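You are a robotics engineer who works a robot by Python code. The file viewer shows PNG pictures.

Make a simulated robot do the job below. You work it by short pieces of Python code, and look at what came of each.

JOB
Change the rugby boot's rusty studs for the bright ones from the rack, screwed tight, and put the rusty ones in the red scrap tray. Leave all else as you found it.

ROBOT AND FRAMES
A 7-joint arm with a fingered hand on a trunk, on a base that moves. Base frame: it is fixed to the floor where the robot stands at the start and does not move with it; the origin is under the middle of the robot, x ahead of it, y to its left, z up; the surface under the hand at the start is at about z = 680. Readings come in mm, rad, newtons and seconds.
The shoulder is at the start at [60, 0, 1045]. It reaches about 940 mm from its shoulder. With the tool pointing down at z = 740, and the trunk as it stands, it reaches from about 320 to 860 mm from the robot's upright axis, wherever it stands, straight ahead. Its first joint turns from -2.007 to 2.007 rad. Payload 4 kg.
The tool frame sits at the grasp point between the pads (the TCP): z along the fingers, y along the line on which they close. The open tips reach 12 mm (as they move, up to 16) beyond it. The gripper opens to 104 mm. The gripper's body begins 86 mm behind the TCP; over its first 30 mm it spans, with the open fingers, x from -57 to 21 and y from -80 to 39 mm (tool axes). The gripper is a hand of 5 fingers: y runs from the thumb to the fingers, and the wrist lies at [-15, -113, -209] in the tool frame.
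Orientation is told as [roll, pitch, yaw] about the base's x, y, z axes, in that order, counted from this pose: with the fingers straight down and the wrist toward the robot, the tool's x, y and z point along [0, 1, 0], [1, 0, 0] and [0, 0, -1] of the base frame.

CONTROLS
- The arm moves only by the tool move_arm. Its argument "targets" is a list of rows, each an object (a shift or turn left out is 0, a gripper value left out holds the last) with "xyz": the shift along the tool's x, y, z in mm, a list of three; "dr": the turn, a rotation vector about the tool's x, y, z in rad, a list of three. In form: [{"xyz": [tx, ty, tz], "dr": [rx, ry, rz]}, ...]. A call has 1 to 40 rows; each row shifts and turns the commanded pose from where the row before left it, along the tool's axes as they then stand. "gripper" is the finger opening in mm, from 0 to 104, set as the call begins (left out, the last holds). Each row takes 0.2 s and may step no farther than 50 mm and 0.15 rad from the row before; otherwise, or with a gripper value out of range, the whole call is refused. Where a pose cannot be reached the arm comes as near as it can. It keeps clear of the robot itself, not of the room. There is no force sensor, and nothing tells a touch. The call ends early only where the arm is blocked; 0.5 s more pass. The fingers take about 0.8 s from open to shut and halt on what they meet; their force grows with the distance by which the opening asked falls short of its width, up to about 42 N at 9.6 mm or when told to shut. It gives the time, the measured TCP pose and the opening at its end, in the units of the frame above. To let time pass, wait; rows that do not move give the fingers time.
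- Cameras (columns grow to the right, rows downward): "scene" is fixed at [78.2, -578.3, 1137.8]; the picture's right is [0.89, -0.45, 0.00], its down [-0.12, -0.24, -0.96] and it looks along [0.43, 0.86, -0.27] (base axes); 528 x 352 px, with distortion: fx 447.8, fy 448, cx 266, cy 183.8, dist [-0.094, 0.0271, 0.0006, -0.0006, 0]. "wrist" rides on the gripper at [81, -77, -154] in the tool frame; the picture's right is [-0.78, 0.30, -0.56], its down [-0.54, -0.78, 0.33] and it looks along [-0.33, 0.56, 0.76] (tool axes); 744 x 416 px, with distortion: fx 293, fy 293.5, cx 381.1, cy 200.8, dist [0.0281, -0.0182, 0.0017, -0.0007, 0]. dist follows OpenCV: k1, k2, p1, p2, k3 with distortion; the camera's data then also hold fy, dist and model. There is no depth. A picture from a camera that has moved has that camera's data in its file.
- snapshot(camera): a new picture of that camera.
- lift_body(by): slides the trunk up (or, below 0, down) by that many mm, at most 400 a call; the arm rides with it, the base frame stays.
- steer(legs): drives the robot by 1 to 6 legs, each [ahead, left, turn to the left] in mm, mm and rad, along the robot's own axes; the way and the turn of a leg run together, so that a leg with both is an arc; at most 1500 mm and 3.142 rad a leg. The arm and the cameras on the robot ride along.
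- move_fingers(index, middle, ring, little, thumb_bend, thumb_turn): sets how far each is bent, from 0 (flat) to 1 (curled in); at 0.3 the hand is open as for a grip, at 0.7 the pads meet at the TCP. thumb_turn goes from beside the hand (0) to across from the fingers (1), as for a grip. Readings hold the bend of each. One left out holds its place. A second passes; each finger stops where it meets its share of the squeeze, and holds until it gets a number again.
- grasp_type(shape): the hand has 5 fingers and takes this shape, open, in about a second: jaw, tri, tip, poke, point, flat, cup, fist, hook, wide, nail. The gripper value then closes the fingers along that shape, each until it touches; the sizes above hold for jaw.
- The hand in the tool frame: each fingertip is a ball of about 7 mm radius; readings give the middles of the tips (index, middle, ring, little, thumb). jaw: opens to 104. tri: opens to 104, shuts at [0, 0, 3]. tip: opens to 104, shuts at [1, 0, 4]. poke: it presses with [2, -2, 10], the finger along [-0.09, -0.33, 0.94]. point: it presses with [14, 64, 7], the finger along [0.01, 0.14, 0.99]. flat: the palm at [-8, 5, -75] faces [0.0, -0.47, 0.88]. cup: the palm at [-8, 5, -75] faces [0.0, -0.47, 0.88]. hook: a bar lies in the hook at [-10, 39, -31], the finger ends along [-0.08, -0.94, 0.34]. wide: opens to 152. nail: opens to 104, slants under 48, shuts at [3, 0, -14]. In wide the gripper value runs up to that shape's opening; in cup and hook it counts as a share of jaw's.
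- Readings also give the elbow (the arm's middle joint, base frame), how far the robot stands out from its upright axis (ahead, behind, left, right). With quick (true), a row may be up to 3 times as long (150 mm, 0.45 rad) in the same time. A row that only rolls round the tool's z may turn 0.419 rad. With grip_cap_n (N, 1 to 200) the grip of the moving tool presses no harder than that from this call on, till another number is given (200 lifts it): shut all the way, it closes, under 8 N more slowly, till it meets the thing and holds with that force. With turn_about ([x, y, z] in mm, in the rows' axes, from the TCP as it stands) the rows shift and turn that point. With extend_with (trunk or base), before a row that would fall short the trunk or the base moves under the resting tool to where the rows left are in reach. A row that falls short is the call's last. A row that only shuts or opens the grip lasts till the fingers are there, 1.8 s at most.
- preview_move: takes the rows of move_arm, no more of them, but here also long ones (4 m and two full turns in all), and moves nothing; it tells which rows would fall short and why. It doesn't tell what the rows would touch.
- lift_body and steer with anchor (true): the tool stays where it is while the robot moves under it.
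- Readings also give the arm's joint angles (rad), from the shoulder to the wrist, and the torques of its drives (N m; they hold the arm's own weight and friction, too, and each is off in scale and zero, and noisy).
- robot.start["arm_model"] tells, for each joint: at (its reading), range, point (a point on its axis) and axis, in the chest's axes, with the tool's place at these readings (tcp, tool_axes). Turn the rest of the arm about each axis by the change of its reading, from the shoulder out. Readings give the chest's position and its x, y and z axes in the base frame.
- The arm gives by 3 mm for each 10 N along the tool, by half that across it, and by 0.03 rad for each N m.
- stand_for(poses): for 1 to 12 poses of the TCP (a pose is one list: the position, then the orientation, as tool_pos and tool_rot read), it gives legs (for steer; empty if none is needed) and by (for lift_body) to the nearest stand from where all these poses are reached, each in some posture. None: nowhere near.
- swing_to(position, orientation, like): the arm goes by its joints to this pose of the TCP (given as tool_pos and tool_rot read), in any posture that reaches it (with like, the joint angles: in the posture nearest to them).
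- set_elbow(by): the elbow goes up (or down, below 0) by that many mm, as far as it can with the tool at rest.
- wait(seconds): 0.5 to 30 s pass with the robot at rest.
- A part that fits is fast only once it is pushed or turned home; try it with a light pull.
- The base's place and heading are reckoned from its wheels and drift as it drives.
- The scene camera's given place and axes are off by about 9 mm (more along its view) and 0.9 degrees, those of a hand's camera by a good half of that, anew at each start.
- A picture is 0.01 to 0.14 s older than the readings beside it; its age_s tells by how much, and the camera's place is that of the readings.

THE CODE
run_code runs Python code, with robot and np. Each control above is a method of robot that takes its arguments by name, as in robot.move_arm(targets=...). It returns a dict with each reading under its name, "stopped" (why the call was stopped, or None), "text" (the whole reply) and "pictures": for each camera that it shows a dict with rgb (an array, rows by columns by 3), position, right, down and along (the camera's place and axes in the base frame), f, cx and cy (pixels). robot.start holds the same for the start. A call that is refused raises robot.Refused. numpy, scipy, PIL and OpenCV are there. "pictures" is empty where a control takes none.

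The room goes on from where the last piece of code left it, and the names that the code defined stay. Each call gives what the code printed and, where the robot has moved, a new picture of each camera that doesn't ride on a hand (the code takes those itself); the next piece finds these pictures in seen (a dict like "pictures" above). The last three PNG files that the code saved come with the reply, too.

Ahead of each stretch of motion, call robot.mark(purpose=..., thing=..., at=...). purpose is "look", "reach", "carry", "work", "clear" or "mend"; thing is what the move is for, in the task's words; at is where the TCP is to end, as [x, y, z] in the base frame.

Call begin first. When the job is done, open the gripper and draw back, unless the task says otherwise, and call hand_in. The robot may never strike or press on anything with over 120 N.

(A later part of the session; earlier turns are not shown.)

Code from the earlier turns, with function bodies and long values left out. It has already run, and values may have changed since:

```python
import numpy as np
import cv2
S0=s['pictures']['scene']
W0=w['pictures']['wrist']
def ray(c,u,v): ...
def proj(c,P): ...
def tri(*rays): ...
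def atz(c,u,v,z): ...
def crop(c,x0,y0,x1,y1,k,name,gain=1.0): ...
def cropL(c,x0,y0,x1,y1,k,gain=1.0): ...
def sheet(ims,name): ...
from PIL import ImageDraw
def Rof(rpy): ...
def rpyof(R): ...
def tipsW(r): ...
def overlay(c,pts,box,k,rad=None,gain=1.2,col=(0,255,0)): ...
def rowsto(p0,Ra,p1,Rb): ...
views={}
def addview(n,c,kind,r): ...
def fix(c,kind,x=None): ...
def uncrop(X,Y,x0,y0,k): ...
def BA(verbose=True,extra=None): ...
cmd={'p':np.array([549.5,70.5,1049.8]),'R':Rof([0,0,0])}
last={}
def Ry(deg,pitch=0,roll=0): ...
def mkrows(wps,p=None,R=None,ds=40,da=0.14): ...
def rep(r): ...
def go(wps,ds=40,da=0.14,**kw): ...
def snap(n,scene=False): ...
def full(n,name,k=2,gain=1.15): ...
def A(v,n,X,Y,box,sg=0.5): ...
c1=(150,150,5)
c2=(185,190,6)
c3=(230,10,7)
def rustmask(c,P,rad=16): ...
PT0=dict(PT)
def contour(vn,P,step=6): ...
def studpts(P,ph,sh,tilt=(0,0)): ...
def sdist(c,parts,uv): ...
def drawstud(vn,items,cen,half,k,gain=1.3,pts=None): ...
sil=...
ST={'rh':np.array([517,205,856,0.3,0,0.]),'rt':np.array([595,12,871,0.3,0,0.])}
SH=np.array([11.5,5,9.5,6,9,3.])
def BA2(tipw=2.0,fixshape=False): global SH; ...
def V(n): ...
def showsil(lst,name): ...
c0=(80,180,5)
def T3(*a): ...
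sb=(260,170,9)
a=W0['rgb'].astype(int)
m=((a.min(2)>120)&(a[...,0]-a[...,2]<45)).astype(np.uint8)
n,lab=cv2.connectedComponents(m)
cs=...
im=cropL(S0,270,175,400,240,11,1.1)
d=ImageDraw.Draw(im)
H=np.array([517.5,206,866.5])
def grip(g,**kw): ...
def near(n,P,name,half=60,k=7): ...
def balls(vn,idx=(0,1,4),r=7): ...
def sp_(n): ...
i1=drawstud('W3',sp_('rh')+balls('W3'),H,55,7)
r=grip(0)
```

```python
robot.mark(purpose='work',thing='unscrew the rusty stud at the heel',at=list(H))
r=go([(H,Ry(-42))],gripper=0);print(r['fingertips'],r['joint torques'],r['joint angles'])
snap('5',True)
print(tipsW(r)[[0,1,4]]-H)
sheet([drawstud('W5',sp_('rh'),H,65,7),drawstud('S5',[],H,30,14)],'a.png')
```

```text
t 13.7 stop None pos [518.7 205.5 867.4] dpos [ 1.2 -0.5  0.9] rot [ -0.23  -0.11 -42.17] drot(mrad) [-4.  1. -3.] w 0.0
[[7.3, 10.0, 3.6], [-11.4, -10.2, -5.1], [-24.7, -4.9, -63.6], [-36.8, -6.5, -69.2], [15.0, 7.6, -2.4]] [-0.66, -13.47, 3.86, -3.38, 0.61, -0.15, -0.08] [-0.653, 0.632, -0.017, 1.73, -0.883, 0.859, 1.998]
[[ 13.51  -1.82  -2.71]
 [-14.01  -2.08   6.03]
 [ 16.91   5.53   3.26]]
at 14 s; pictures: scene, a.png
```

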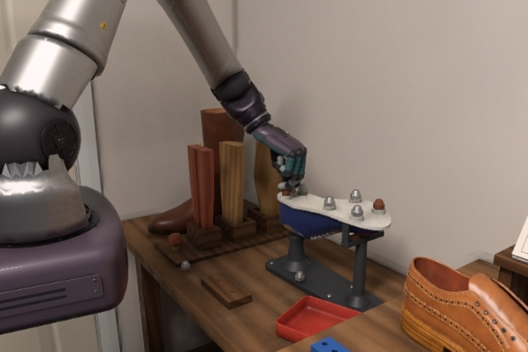

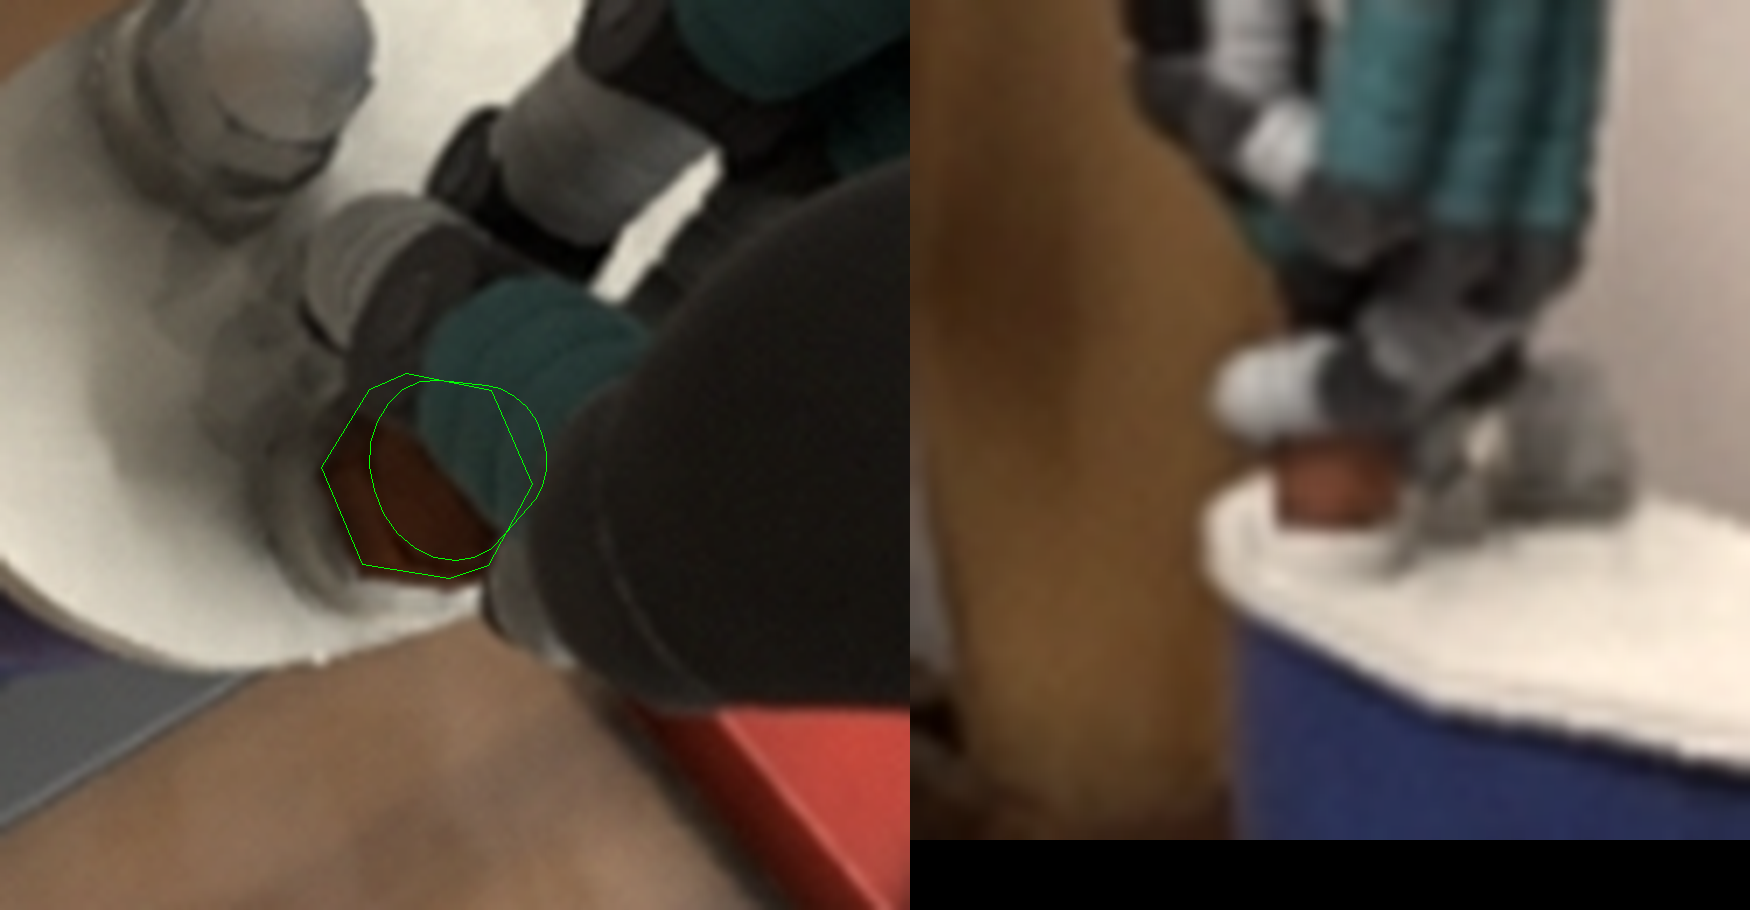

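```python
print(last['r']['text'])
full('W5','a.png');full('W3','b.png')
```

```text
clock: 13.7
tool_pos: [518.7, 205.5, 867.4]
tool_rot: [-0.004, -0.002, -0.736]
gripper_width: 0.0
shape: tri
bend: [0.68, 0.77, 1.0, 1.0, 0.8, 0.96]
fingertips: [[7.3, 10.0, 3.6], [-11.4, -10.2, -5.1], [-24.7, -4.9, -63.6], [-36.8, -6.5, -69.2], [15.0, 7.6, -2.4]]
joint angles: [-0.653, 0.632, -0.017, 1.73, -0.883, 0.859, 1.998]
joint torques: [-0.66, -13.47, 3.86, -3.38, 0.61, -0.15, -0.08]
elbow: [224.2, 126.2, 1326.1]
joints allow a turn about the tool's z of: [2.269, -1.222]
trunk travel left (down, up): [-625.0, 365.0]
robot x, y, heading: [1.2, 1.6, -0.005]
stands out: [562.0, 276.0, 328.0, 276.0]
chest position: [1.7, 1.4, 1044.4]
chest axes: [[1.0, 0.0, -0.0016], [0.0, 1.0, -0.0012], [0.0016, 0.0012, 1.0]]
at 14 s; pictures: a.png, b.png
```

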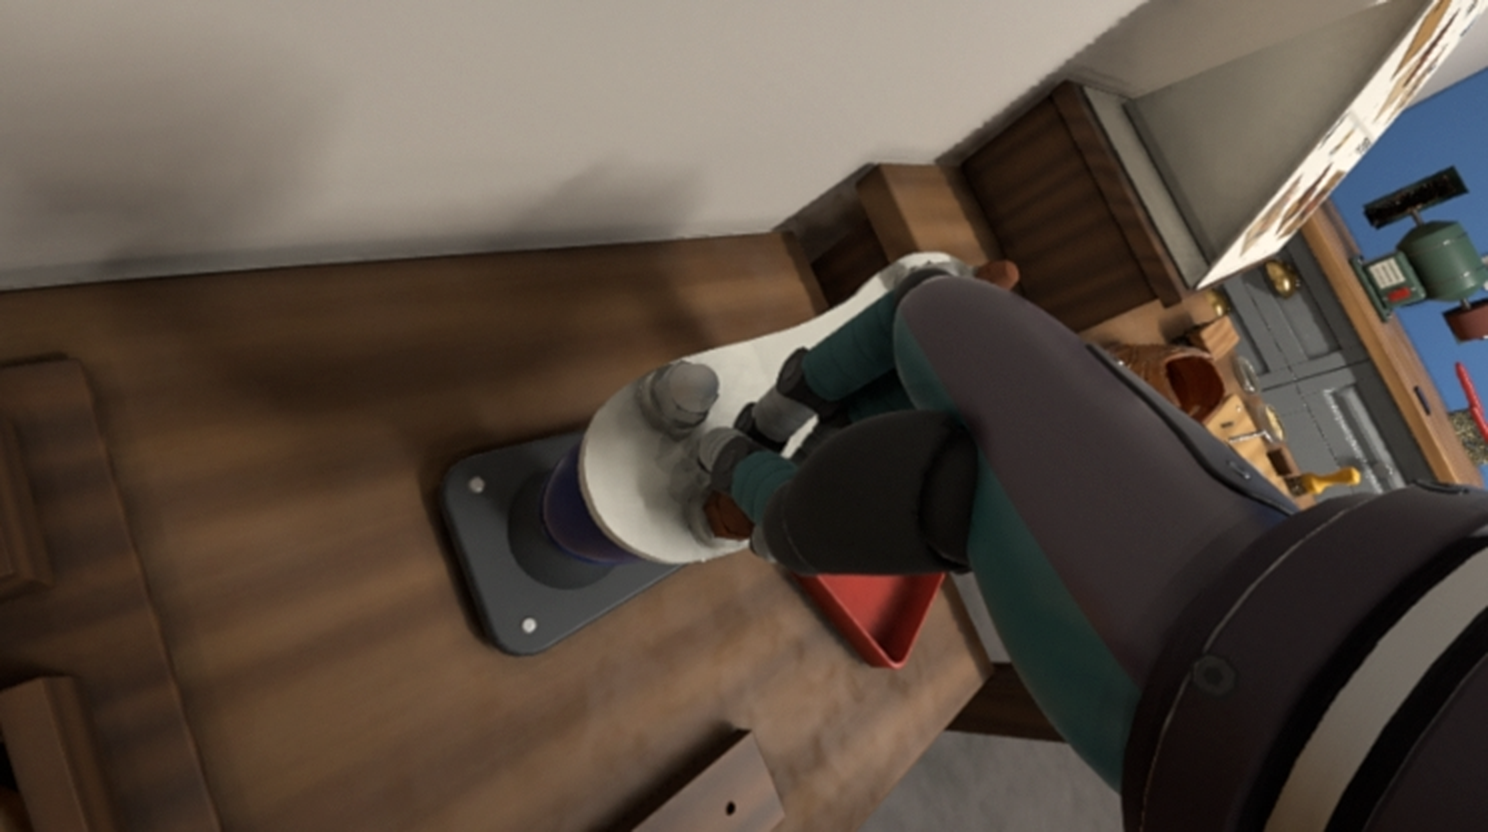

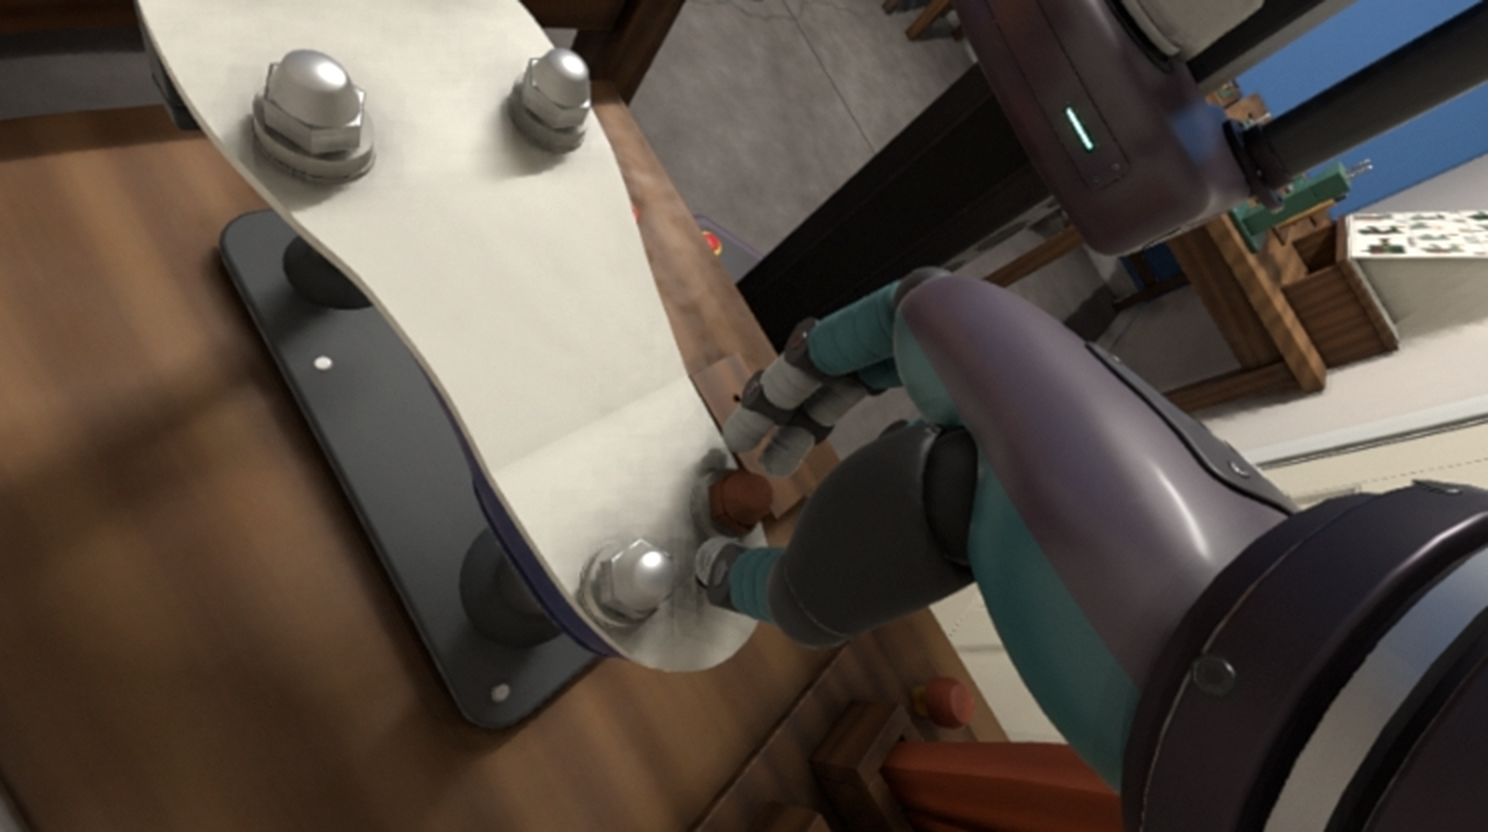

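```python
robot.mark(purpose='mend',thing='grip the rusty stud at the heel anew',at=list(H))
r=grip(30)
H=np.array([517.0,206.2,866.5])
r=go([(H,Ry(-82.4))]);print(r['fingertips'],r['joint torques'],r['joint angles'])
snap('6',True)
sheet([drawstud('W6',sp_('rh')+balls('W6'),H,55,7),drawstud('S6',[],H,25,15)],'a.png')
```

```text
t 15.4 stop None pos [508.7 215.3 870.7] dpos [-8.8  9.3  4.2] rot [  0.     0.17 -41.65] drot(mrad) [2. 2. 6.] w 27.3
 tips [9.2, 24.5, 5.4] [-9.1, 5.4, -3.5] [0.4, -23.0, 3.4] tq [10.79, -11.03, -9.5, -5.32, -3.05, 1.58, 0.21]
t 17.1 stop None pos [515.9 206.7 866.6] dpos [-1.1  0.5  0.1] rot [ -0.17  -0.23 -82.28] drot(mrad) [-4.  2.  2.] w 30.8
[[9.4, 21.9, 3.6], [-8.9, 22.8, 4.3], [-24.8, -6.1, -56.3], [-35.7, -9.5, -61.9], [0.4, -23.0, 3.4]] [1.51, -17.22, 0.25, -5.96, -0.62, 0.67, 0.17] [-0.681, 0.803, -0.065, 1.419, -0.534, 1.302, 2.309]
at 17 s; pictures: scene, a.png
```

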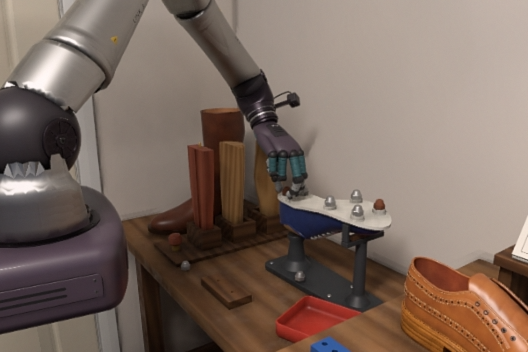

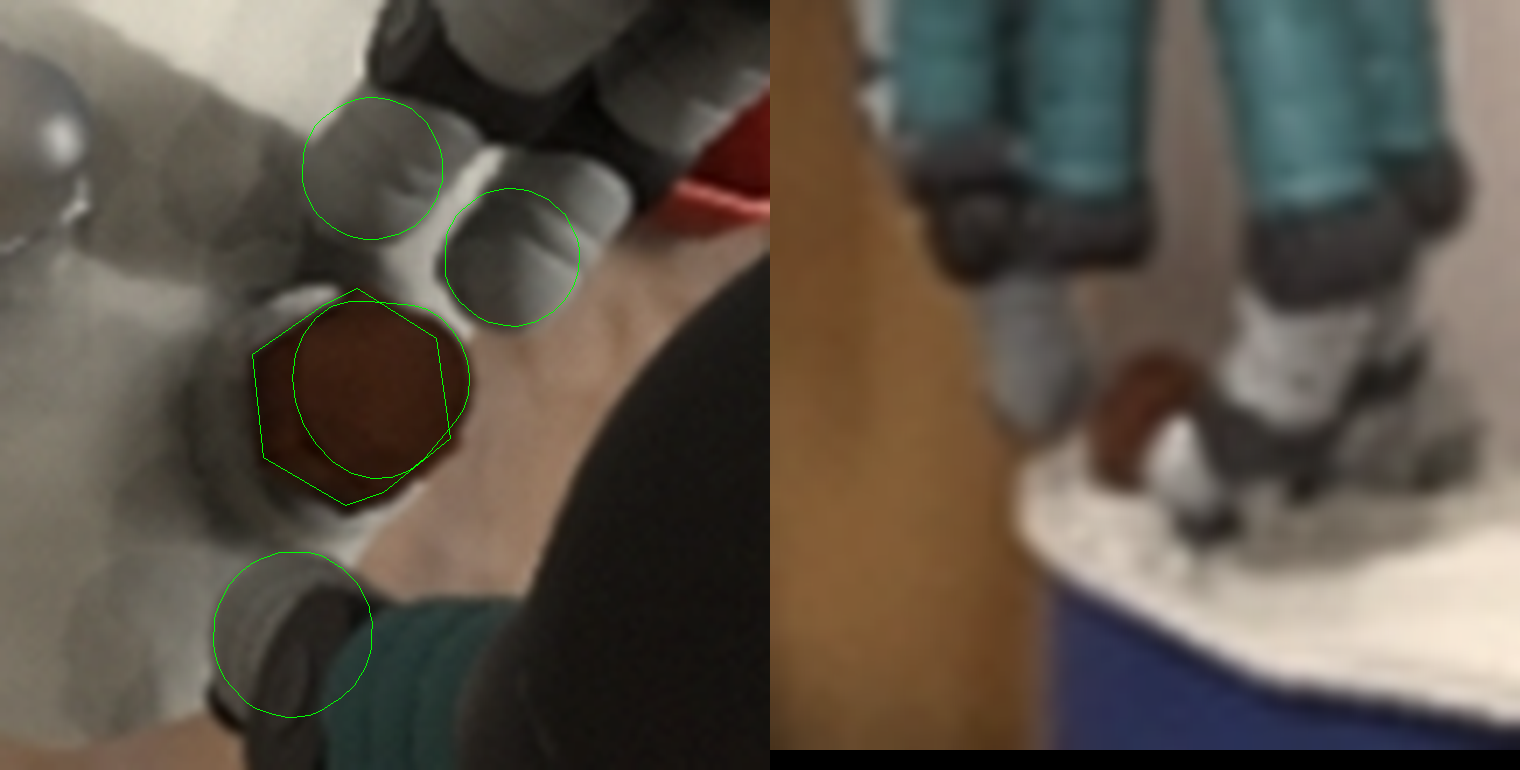

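```python
robot.mark(purpose='work',thing='unscrew the rusty stud at the heel',at=list(H))
ims=[]
r=grip(8);snap('7');ims.append(drawstud('W7',sp_('rh')[:1],H,40,7,1.8));print(r['bend'])
def tp(r): print('   tips',r['fingertips'][0],r['fingertips'][1],r['fingertips'][4],'tq',r['joint torques'],'bend',r['bend'])
for i,a in enumerate([-72.4,-62.4]):
    r=go([(H,Ry(a))],da=0.09);tp(r);snap('8_%d'%i);ims.append(drawstud('W8_%d'%i,sp_('rh')[:1],H,40,7,1.8))
    if abs(r['fingertips'][4][0])>6:break
sheet(ims,'a.png')
```

```text
t 18.6 stop None pos [516.8 208.5 868.1] dpos [-0.2  2.3  1.6] rot [ -0.17  -0.11 -82.28] drot(mrad) [-2.  3.  2.] w 10.7
 tips [11.6, 9.0, 1.8] [-11.9, 9.9, 1.4] [-1.1, -9.1, 0.9] tq [2.69, -16.5, -0.86, -4.23, -0.93, 0.85, 0.13]
[0.7, 0.69, 1.0, 1.0, 0.65, 1.0]
t 19.6 stop None pos [516.3 206.7 868.4] dpos [-0.7  0.5  1.9] rot [ -0.23   0.29 -72.77] drot(mrad) [ 4.  5. -6.] w 13.6
   tips [9.8, 13.6, 3.8] [-10.3, 10.1, 2.4] [2.2, -10.9, 2.6] tq [2.06, -15.37, -0.36, -5.29, -1.14, -0.29, 0.17] bend [0.64, 0.69, 0.98, 0.99, 0.65, 1.0]
t 20.5 stop None pos [514.3 206.6 868.1] dpos [-2.7  0.4  1.6] rot [ -0.23  -0.11 -63.14] drot(mrad) [ -4.   3. -13.] w 14.6
   tips [9.8, 13.6, 3.8] [-9.8, 8.9, 0.9] [3.7, -11.9, 2.9] tq [1.98, -14.44, 0.16, -5.63, -1.17, -0.57, 0.13] bend [0.64, 0.7, 0.98, 0.99, 0.64, 1.0]
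at 21 s; pictures: scene, a.png
```

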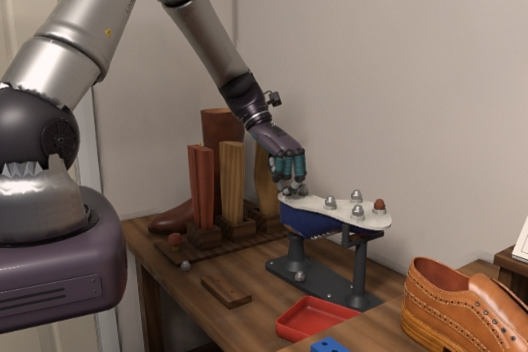

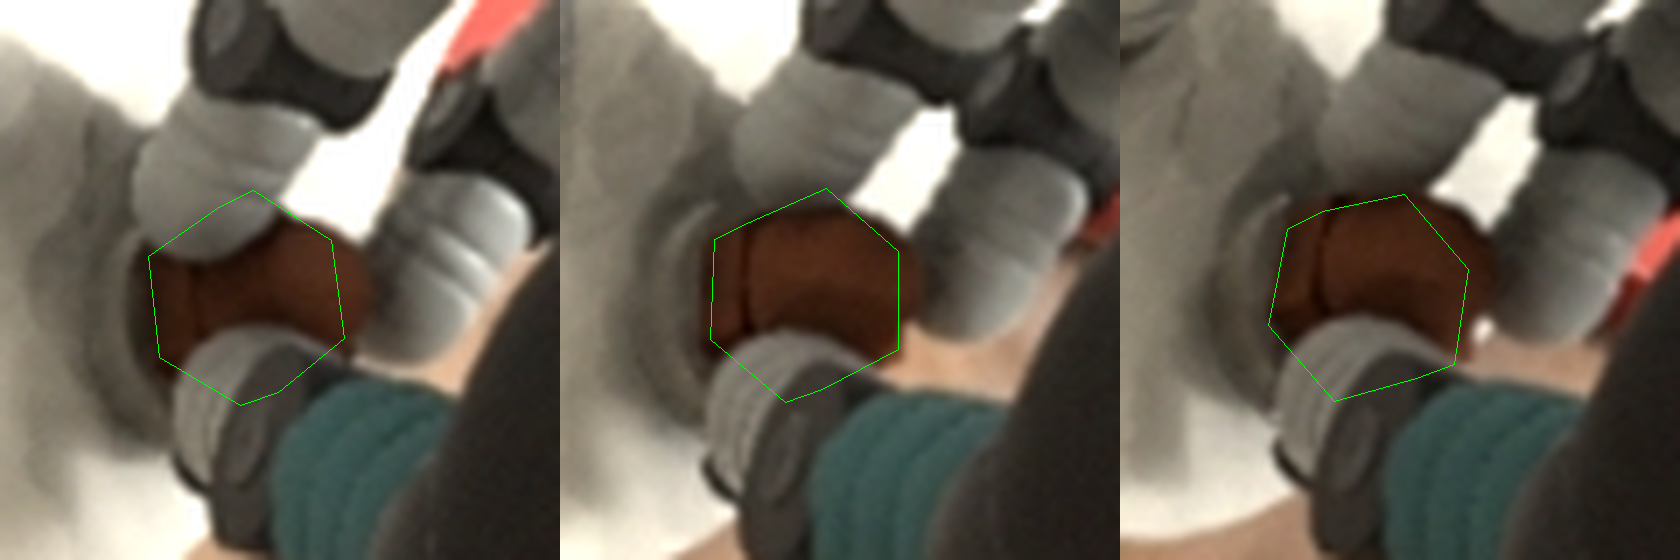

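```python
ims=[]
for i,a in enumerate([-52.4,-42.4]):
    r=go([(H-[0,0,1.5],Ry(a))],da=0.09);tp(r);snap('9_%d'%i);ims.append(drawstud('W9_%d'%i,sp_('rh')[:1],H,40,9,1.8))
    print(tipsW(r)[[0,1,4]]-H)
    if abs(r['fingertips'][4][0])>7:break
sheet(ims,'a.png')
```

```text
t 21.5 stop None pos [514.5 204.9 868.7] dpos [-2.5 -1.3  3.7] rot [ -0.34  -0.29 -52.88] drot(mrad) [-8.  2. -8.] w 12.9
   tips [9.9, 14.9, 4.2] [-9.7, 8.3, 1.2] [-3.2, -10.5, 1.5] tq [0.74, -13.24, 1.26, -7.04, -0.91, -1.18, 0.25] bend [0.64, 0.71, 0.97, 0.98, 0.65, 1.0]
[[ 14.38  -7.24  -1.98]
 [ -5.23 -13.78   1.1 ]
 [-11.39   5.13   0.67]]
t 22.6 stop None pos [513.4 203.9 869.6] dpos [-3.6 -2.3  4.6] rot [ -0.52  -0.29 -42.97] drot(mrad) [-10.   2. -10.] w 8.6
   tips [10.2, 15.7, 3.5] [-10.3, 5.9, 1.8] [-0.6, -10.3, 1.8] tq [-0.05, -13.23, 2.49, -7.29, -0.86, -1.82, 0.32] bend [0.63, 0.71, 1.0, 1.0, 0.67, 1.0]
[[ 14.83  -5.57  -0.41]
 [ -6.31 -13.88   1.42]
 [-11.55   4.26   1.25]]
at 23 s; pictures: scene, a.png
```

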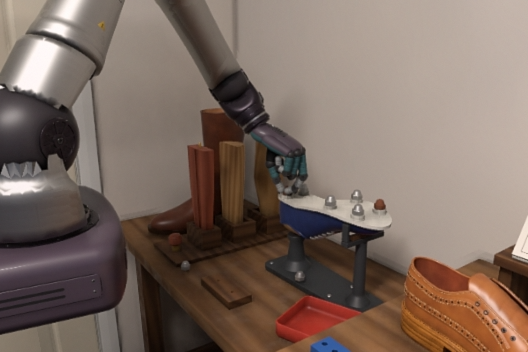

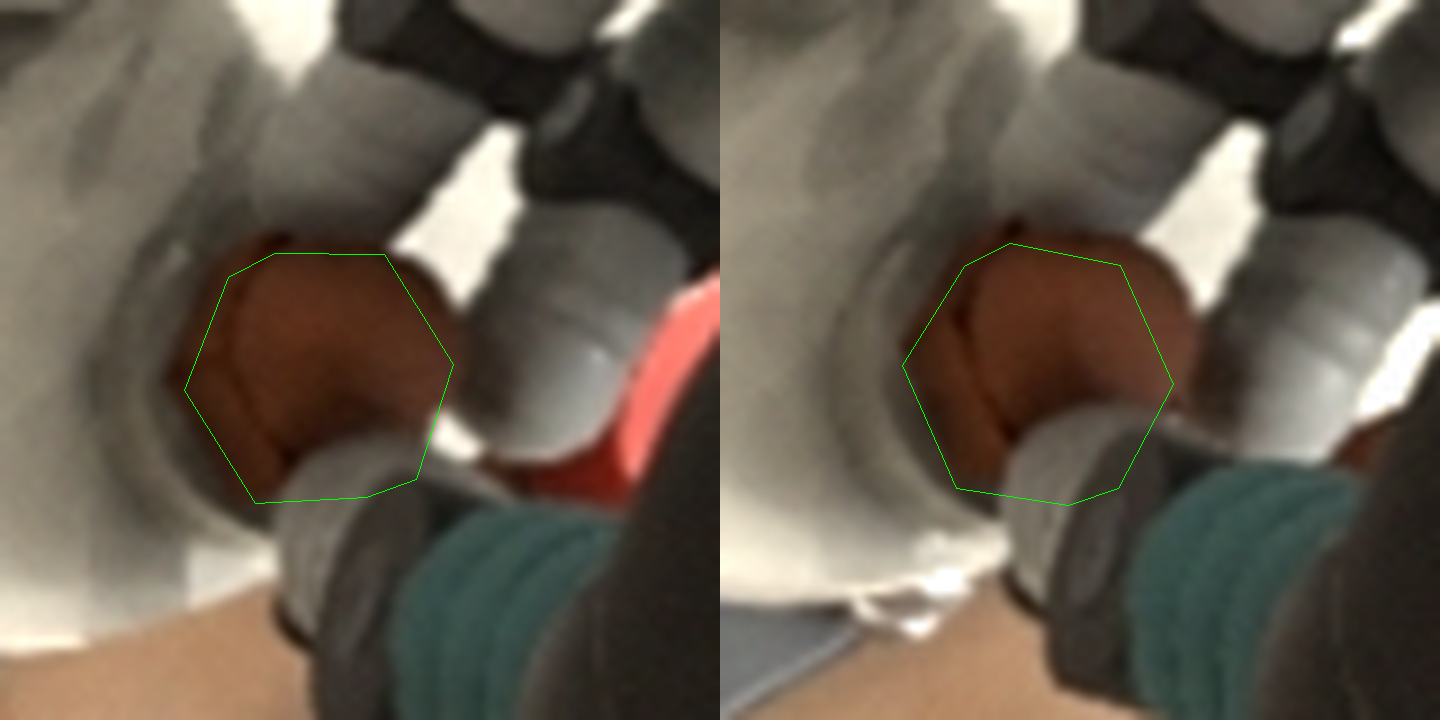

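```python
def cyl(P,r,z0,z1):
    b=np.arange(36)*np.pi/18
    return [np.c_[P[0]+r*np.cos(b),P[1]+r*np.sin(b),np.full(36,z)] for z in (z0,z1)]
def drawrings(vn,rings,cen,half,k,gain=1.3):
    c=V(vn);u,v=proj(c,cen)[0];h,w_=c['rgb'].shape[:2]
    x0=int(np.clip(u-half,0,w_-2*half));y0=int(np.clip(v-half,0,h-2*half))
    im=cropL(c,x0,y0,x0+2*half,y0+2*half,k,gain);d=ImageDraw.Draw(im)
    for i,p in enumerate(rings):
        q=(proj(c,p)+.5-[x0,y0])*k;d.line([tuple(t) for t in np.vstack([q,q[:1]])],fill=[(0,255,0),(255,0,0),(0,100,255),(255,255,0)][i%4])
    return im
def hexr(P,R,z,ph): a=ph+np.arange(6)*np.pi/3;return np.c_[P[0]+R*np.cos(a),P[1]+R*np.sin(a),np.full(6,z)]
crop(views['W3']['c'],115,15,205,105,10,'a.png',1.2)
P=ST['rh'][:3]
sheet([drawrings(vn,cyl(P,12,849.5,856)+[hexr(P,10,856.8,ST['rh'][3]),hexr(P,10,863.5,ST['rh'][3])],P,32,9,1.5) for vn in ('W2','W3','W6')],'b.png')
sheet([drawrings(vn,[],P,32,9,1.8) for vn in ('W2','W3','W6')],'c.png')
```

```text
at 23 s; pictures: a.png, b.png, c.png
```

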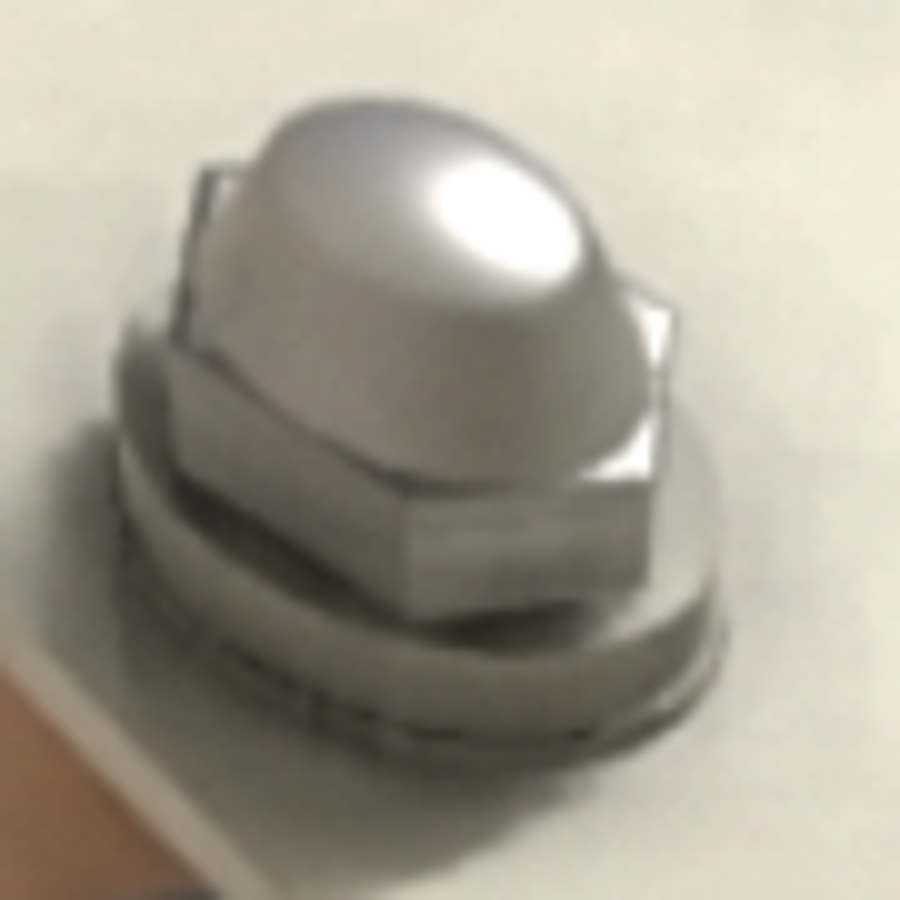

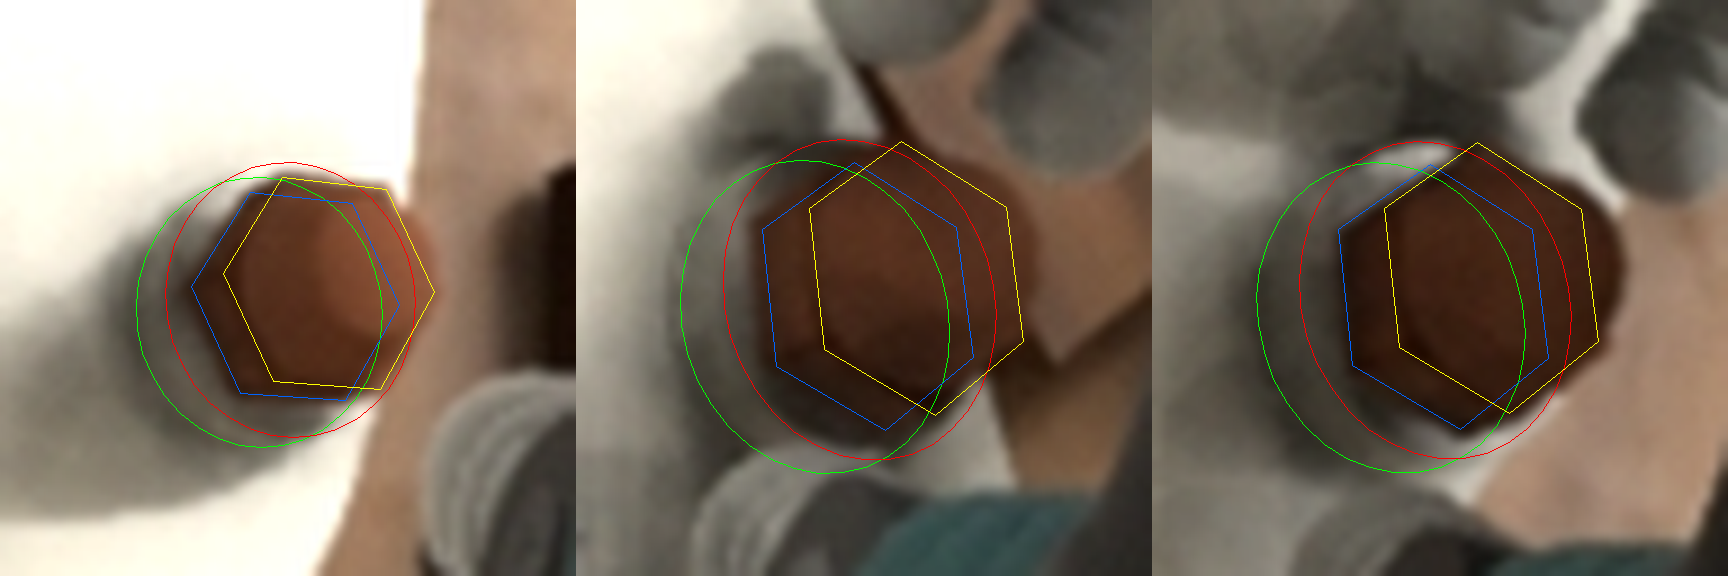

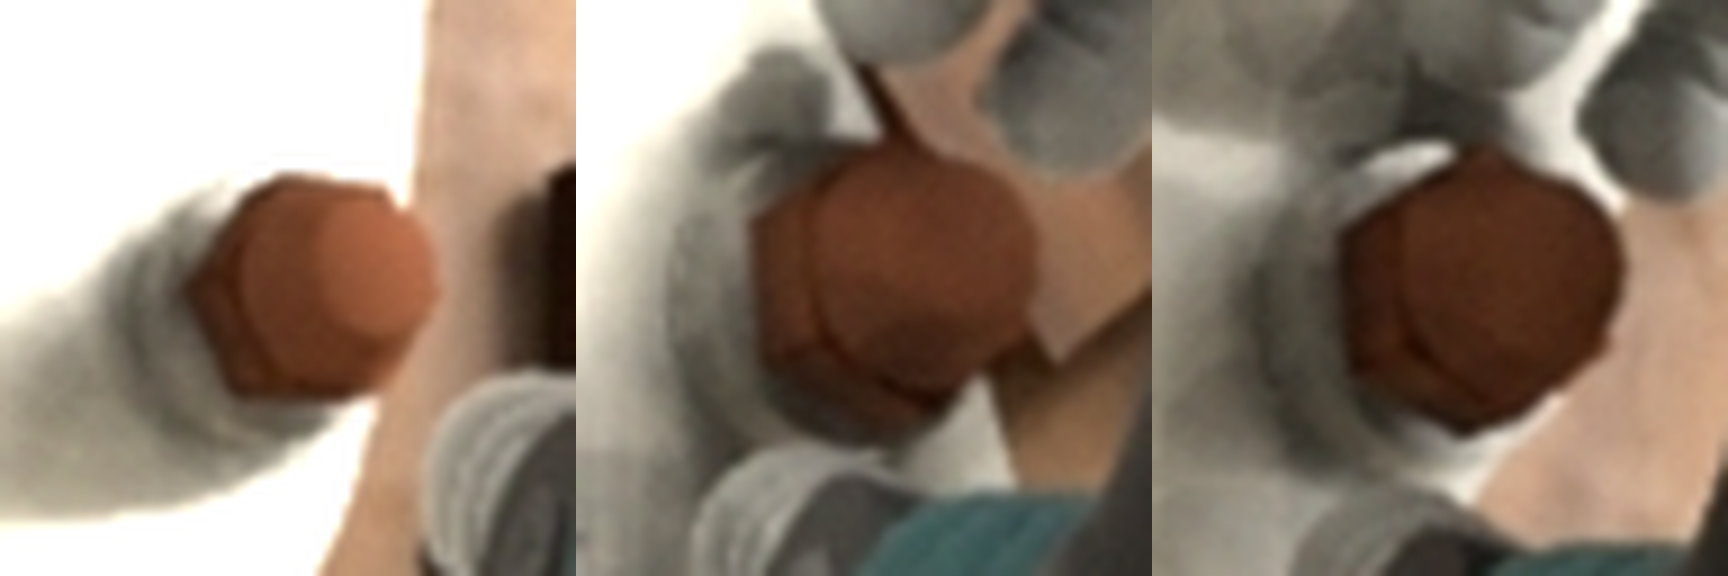

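```python
LOG=[]
_rep=rep
def rep(r):
    _rep(r);LOG.append((dict((k,v) for k,v in r.items() if k not in('pictures','text')),cmd['p'].copy(),cmd['R'].copy()))
robot.mark(purpose='mend',thing='grip the rusty stud at the heel anew',at=list(H))
r=grip(30)
C=np.array([517.2,206.0,862.8])   # where the fingertip middles should sit, on the stud's axis
def pose(C,R,off): return (C-R@np.array(off,float),R)
off=[4.5,0,3.4]
r=go([pose(C,Ry(-86.4),off)]);tp(r);snap('10',True)
sil+=[(vn,'rh',contour(vn,PT0['rh'])) for vn in ('W3','W6','W10')]
showsil(sil[-3:],'a.png')
```

```text
t 24.1 stop None pos [516.8 205.9 865.6] dpos [-0.2 -0.3  0.6] rot [ -0.29  -0.23 -42.57] drot(mrad) [-6.  0. -3.] w 30.2
 tips [9.0, 21.6, 4.3] [-8.6, 22.8, 4.0] [0.1, -22.7, 2.7] tq [1.19, -15.64, 0.8, -5.44, -0.68, 0.37, 0.13]
t 25.8 stop None pos [512.7 206.6 866.1] dpos [-0.01  0.88 -0.1 ] rot [ -0.29   0.06 -86.34] drot(mrad) [1. 5. 1.] w 30.0
   tips [9.0, 21.6, 4.3] [-8.4, 21.4, 4.0] [0.1, -22.7, 2.7] tq [1.53, -17.36, 0.68, -5.96, -0.63, 0.68, 0.16] bend [0.58, 0.58, 0.95, 0.96, 0.58, 1.0]
at 26 s; pictures: scene, a.png
```

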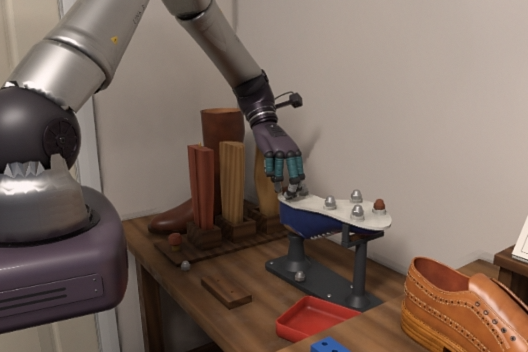

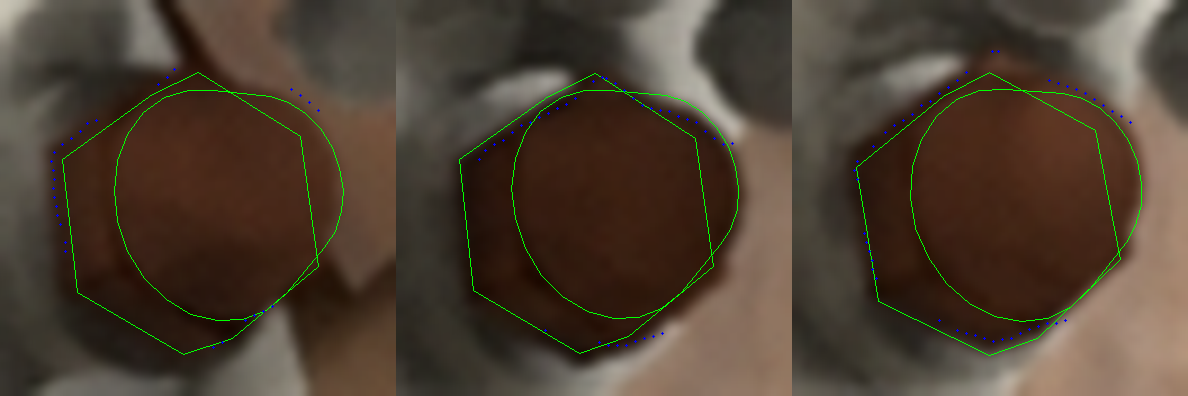

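```python
robot.mark(purpose='work',thing='loosen the rusty stud at the heel',at=list(cmd['p']))
def rel(r,C):
    T=tipsW(r)[[0,1,4]]-C
    print('   rel r/az/z',[(round(float(np.hypot(t[0],t[1])),1),round(float(np.degrees(np.arctan2(t[1],t[0])))),round(float(t[2]),1)) for t in T])
r=robot.move_fingers(index=0.8,thumb_bend=0.8);rep(r);tp(r);rel(r,C);snap('11')
sheet([drawstud('W11',sp_('rh')[:1],H,40,9,1.8),drawstud('W11',[],H,40,9,1.8)],'a.png')
```

```text
t 26.8 stop None pos [513.  210.4 865.6] dpos [ 0.29  4.68 -0.6 ] rot [ -0.29   0.11 -86.4 ] drot(mrad) [ 2.  5. -0.] w 12.1
   tips [7.4, 18.1, 4.6] [-8.4, 21.4, 4.0] [1.0, -8.2, 2.2] tq [4.0, -17.0, -2.52, -4.49, -1.71, 1.39, 0.16] bend [0.62, 0.58, 0.95, 0.96, 0.69, 1.0]
   rel r/az/z [(13.9, -72, -1.9), (20.8, -123, -1.2), (13.2, 106, 0.6)]
at 27 s; pictures: scene, a.png
```

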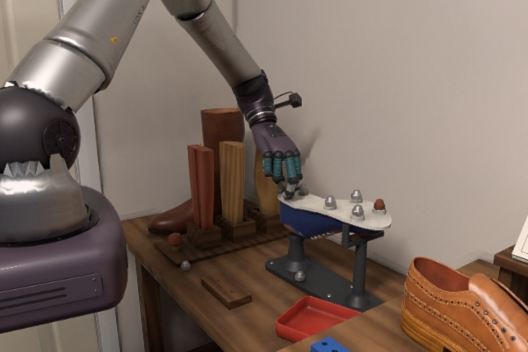

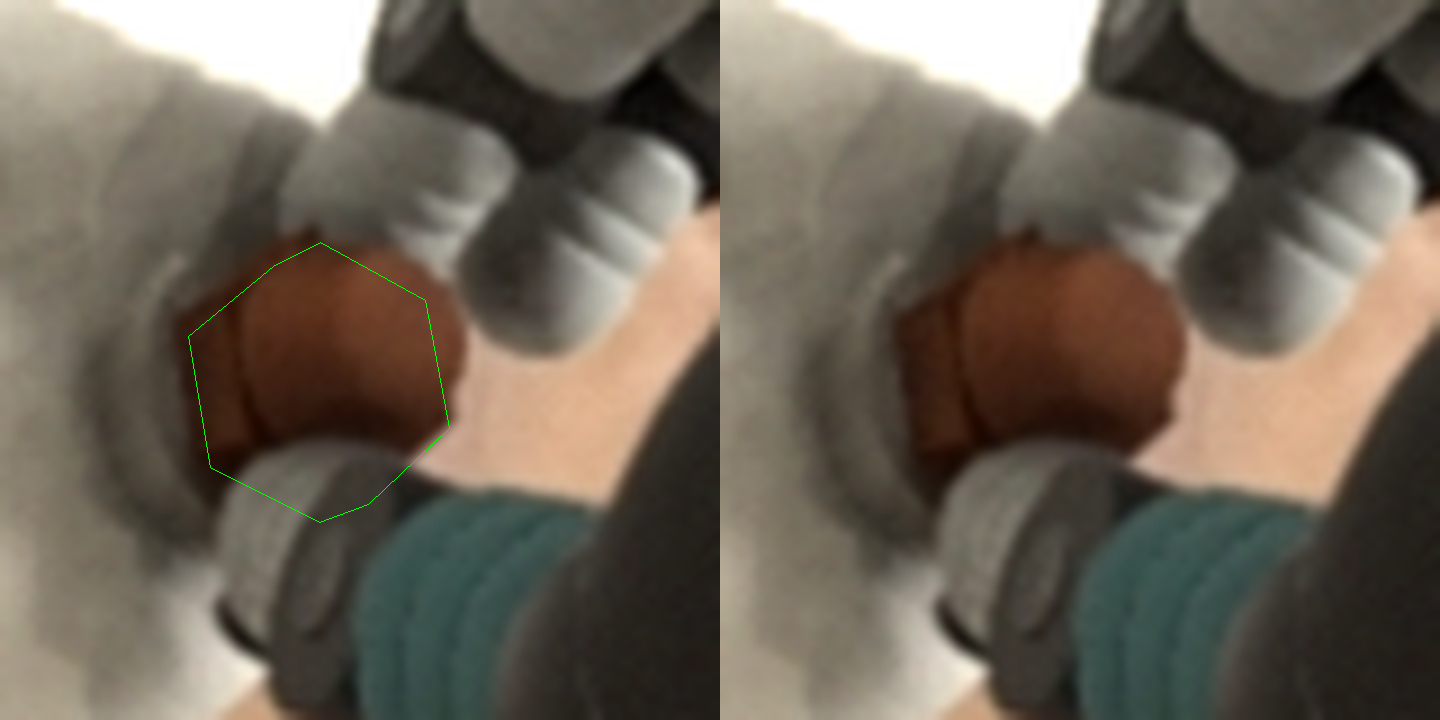

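```python
ims=[]
for i,a in enumerate([-74,-62,-50]):
    r=go([pose(C,Ry(a),off)],da=0.11);tp(r);rel(r,C);snap('12_%d'%i);ims.append(drawstud('W12_%d'%i,sp_('rh')[:1],H,35,8,1.8))
    if r['gripper_width']<7:break
sheet(ims,'a.png')
```

```text
t 27.8 stop None pos [513.1 209.3 865.5] dpos [ 0.23  4.54 -0.7 ] rot [ -0.29   0.23 -73.91] drot(mrad) [2. 6. 2.] w 11.8
   tips [13.0, 15.7, 3.0] [-8.4, 21.4, 4.0] [-4.8, -2.9, 1.7] tq [3.65, -17.89, -2.81, -4.87, -1.82, 1.53, 0.16] bend [0.63, 0.58, 0.95, 0.96, 0.73, 1.0]
   rel r/az/z [(15.1, -33, -0.4), (20.6, -108, -1.3), (10.6, 153, 1.0)]
t 28.7 stop None pos [511.7 207.3 864.5] dpos [-1.53  3.41 -1.7 ] rot [  0.11   0.23 -61.99] drot(mrad) [4. 0. 0.] w 11.8
   tips [13.4, 14.7, 3.0] [-8.4, 21.4, 4.0] [-6.2, -2.6, 1.3] tq [3.98, -17.72, -2.95, -5.55, -1.97, 1.44, 0.16] bend [0.64, 0.58, 0.95, 0.96, 0.72, 1.0]
   rel r/az/z [(14.3, -22, -1.3), (21.7, -98, -2.4), (12.2, 177, 0.4)]
t 29.6 stop None pos [511.6 206.9 864.4] dpos [-2.15  3.79 -1.8 ] rot [  0.06   0.34 -50.02] drot(mrad) [ 5.  3. -0.] w 11.8
   tips [13.4, 14.7, 3.0] [-8.4, 21.4, 4.0] [-6.4, -2.6, 1.0] tq [4.2, -16.82, -2.64, -5.73, -1.7, 1.26, 0.13] bend [0.64, 0.58, 0.95, 0.96, 0.72, 1.0]
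   rel r/az/z [(14.2, -7, -1.5), (20.9, -85, -2.5), (12.2, -174, 0.6)]
at 30 s; pictures: scene, a.png
```

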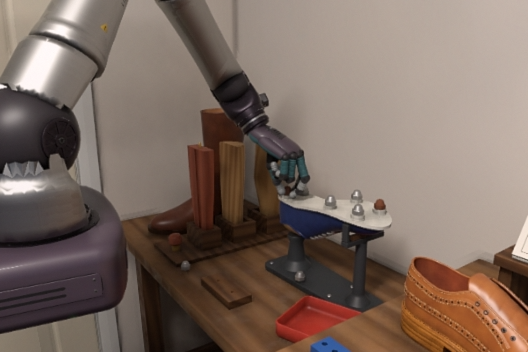

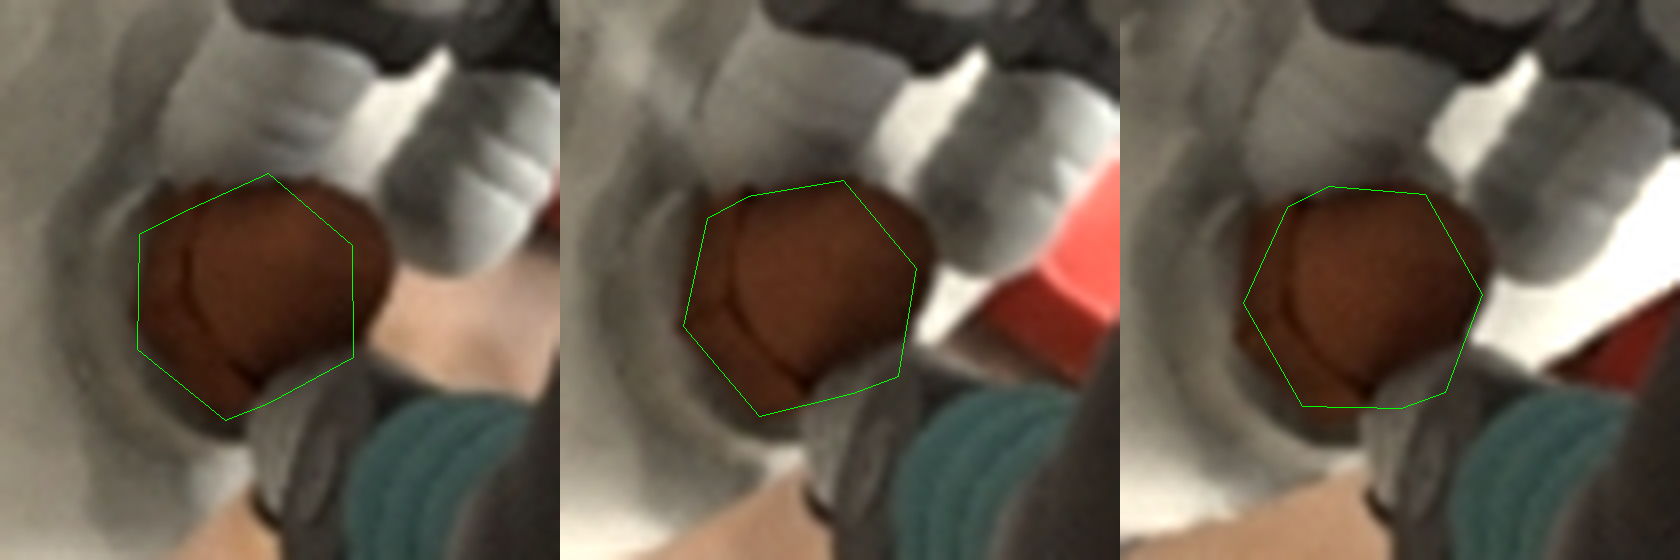

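```python
robot.mark(purpose='work',thing='unscrew the rusty stud at the heel',at=list(H))
r=go([pose(C,Ry(-40),off)],da=0.14);tp(r);rel(r,C)
r=grip(30)
offc=[0,0,3.6]
C[2]=863.5
r=go([pose(C,Ry(-142),offc)],da=0.149);tp(r);snap('13',True)
sheet([drawstud('W13',sp_('rh')[:1],H,35,8,1.8),drawstud('W13',[],H,35,8,1.8),drawstud('W3',[],H,35,8,1.8)],'a.png')
```

```text
t 30.5 stop None pos [511.2 204.9 864.7] dpos [-3.11  2.35 -1.5 ] rot [ -0.06   0.11 -39.94] drot(mrad) [1. 2. 1.] w 11.8
   tips [13.4, 14.7, 3.0] [-8.4, 21.4, 4.0] [-7.1, -3.0, 0.3] tq [3.41, -16.43, -2.79, -6.28, -1.64, 1.02, 0.11] bend [0.64, 0.58, 0.95, 0.96, 0.72, 1.0]
   rel r/az/z [(13.9, -1, -1.1), (21.9, -77, -2.1), (13.7, -160, 1.6)]
t 31.3 stop None pos [512.2 202.7 866. ] dpos [-2.11  0.15 -0.2 ] rot [ -0.11   0.06 -39.94] drot(mrad) [-1.  2.  1.] w 29.8
 tips [12.6, 23.2, 3.2] [-7.8, 27.9, 3.9] [-4.7, -16.2, 2.2] tq [1.17, -14.85, 0.95, -5.8, -0.58, 0.47, 0.08]
t 34.3 stop None pos [515.4 207.6 866.5] dpos [-1.8  1.6 -0.6] rot [   0.23   -0.11 -141.69] drot(mrad) [-4. -1.  5.] w 30.0
   tips [9.2, 21.4, 3.6] [-7.6, 21.7, 4.2] [0.0, -23.2, 3.9] tq [1.62, -19.45, 0.99, -6.33, -0.15, 0.92, 0.15] bend [0.58, 0.58, 0.95, 0.96, 0.58, 1.0]
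at 34 s; pictures: scene, a.png
```

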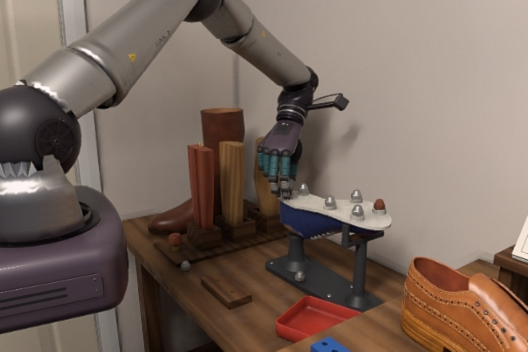

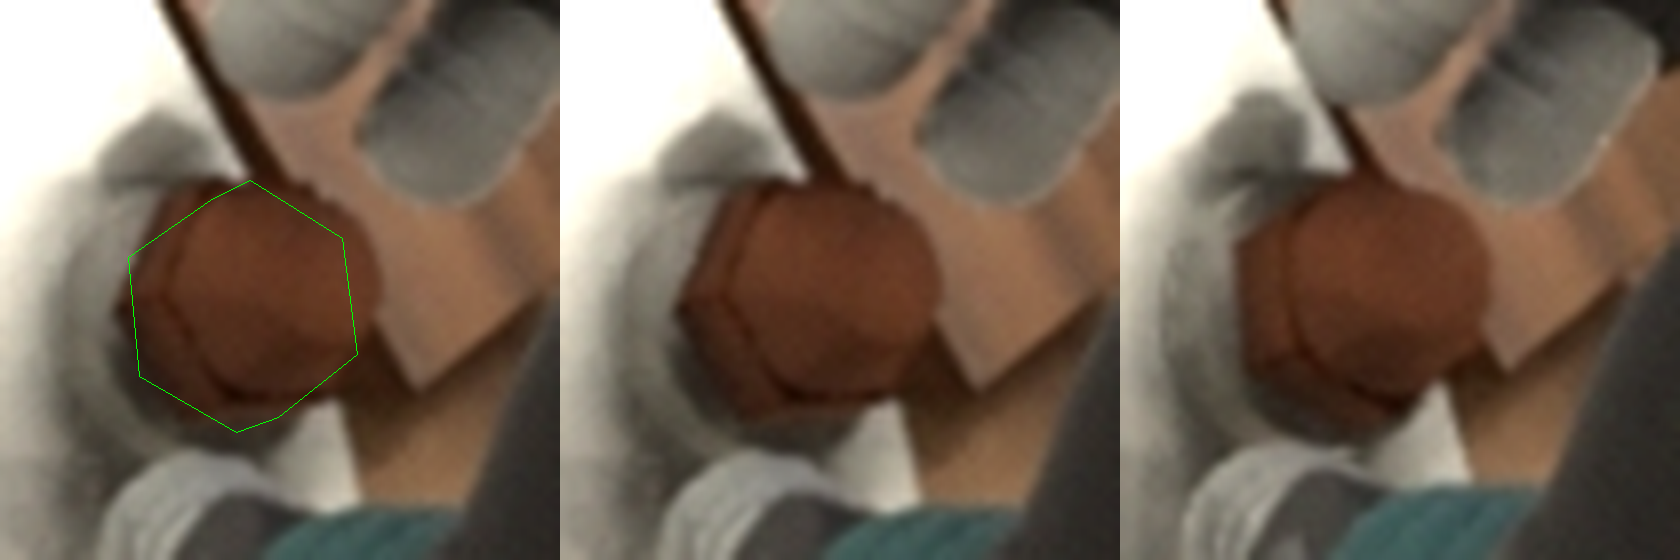

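```python
r=grip(9,grip_cap_n=16);rel(r,C);snap('14')
r=go([pose(C,Ry(-90),offc)],da=0.149);tp(r);rel(r,C);snap('15')
sheet([drawstud('W14',sp_('rh')[:1],H,35,8,1.8),drawstud('W15',sp_('rh')[:1],H,35,8,1.8)],'a.png')
```

```text
t 35.8 stop None pos [515.6 207.9 866.5] dpos [-1.6  1.9 -0.6] rot [   0.23   -0.11 -141.69] drot(mrad) [-4. -1.  5.] w 12.8
 tips [8.9, 12.7, 3.3] [-8.6, 11.0, 2.0] [-1.2, -13.4, 2.3] tq [1.63, -19.93, 0.3, -5.71, -0.43, 1.18, 0.15]
   rel r/az/z [(14.3, -115, -0.2), (15.7, 173, 1.0), (13.8, 54, 0.7)]
t 37.9 stop None pos [516.7 205.6 869. ] dpos [-0.5 -0.4  1.9] rot [  0.06  -0.11 -90.13] drot(mrad) [-2. -1. -2.] w 10.6
   tips [8.7, 13.0, 5.0] [-8.6, 11.0, 2.0] [0.2, -14.1, 2.7] tq [1.04, -17.74, 0.22, -5.91, -0.77, 0.13, 0.15] bend [0.64, 0.68, 1.0, 1.0, 0.66, 1.0]
   rel r/az/z [(15.7, -59, 0.5), (14.6, -129, 3.5), (13.7, 91, 2.8)]
at 38 s; pictures: scene, a.png
```

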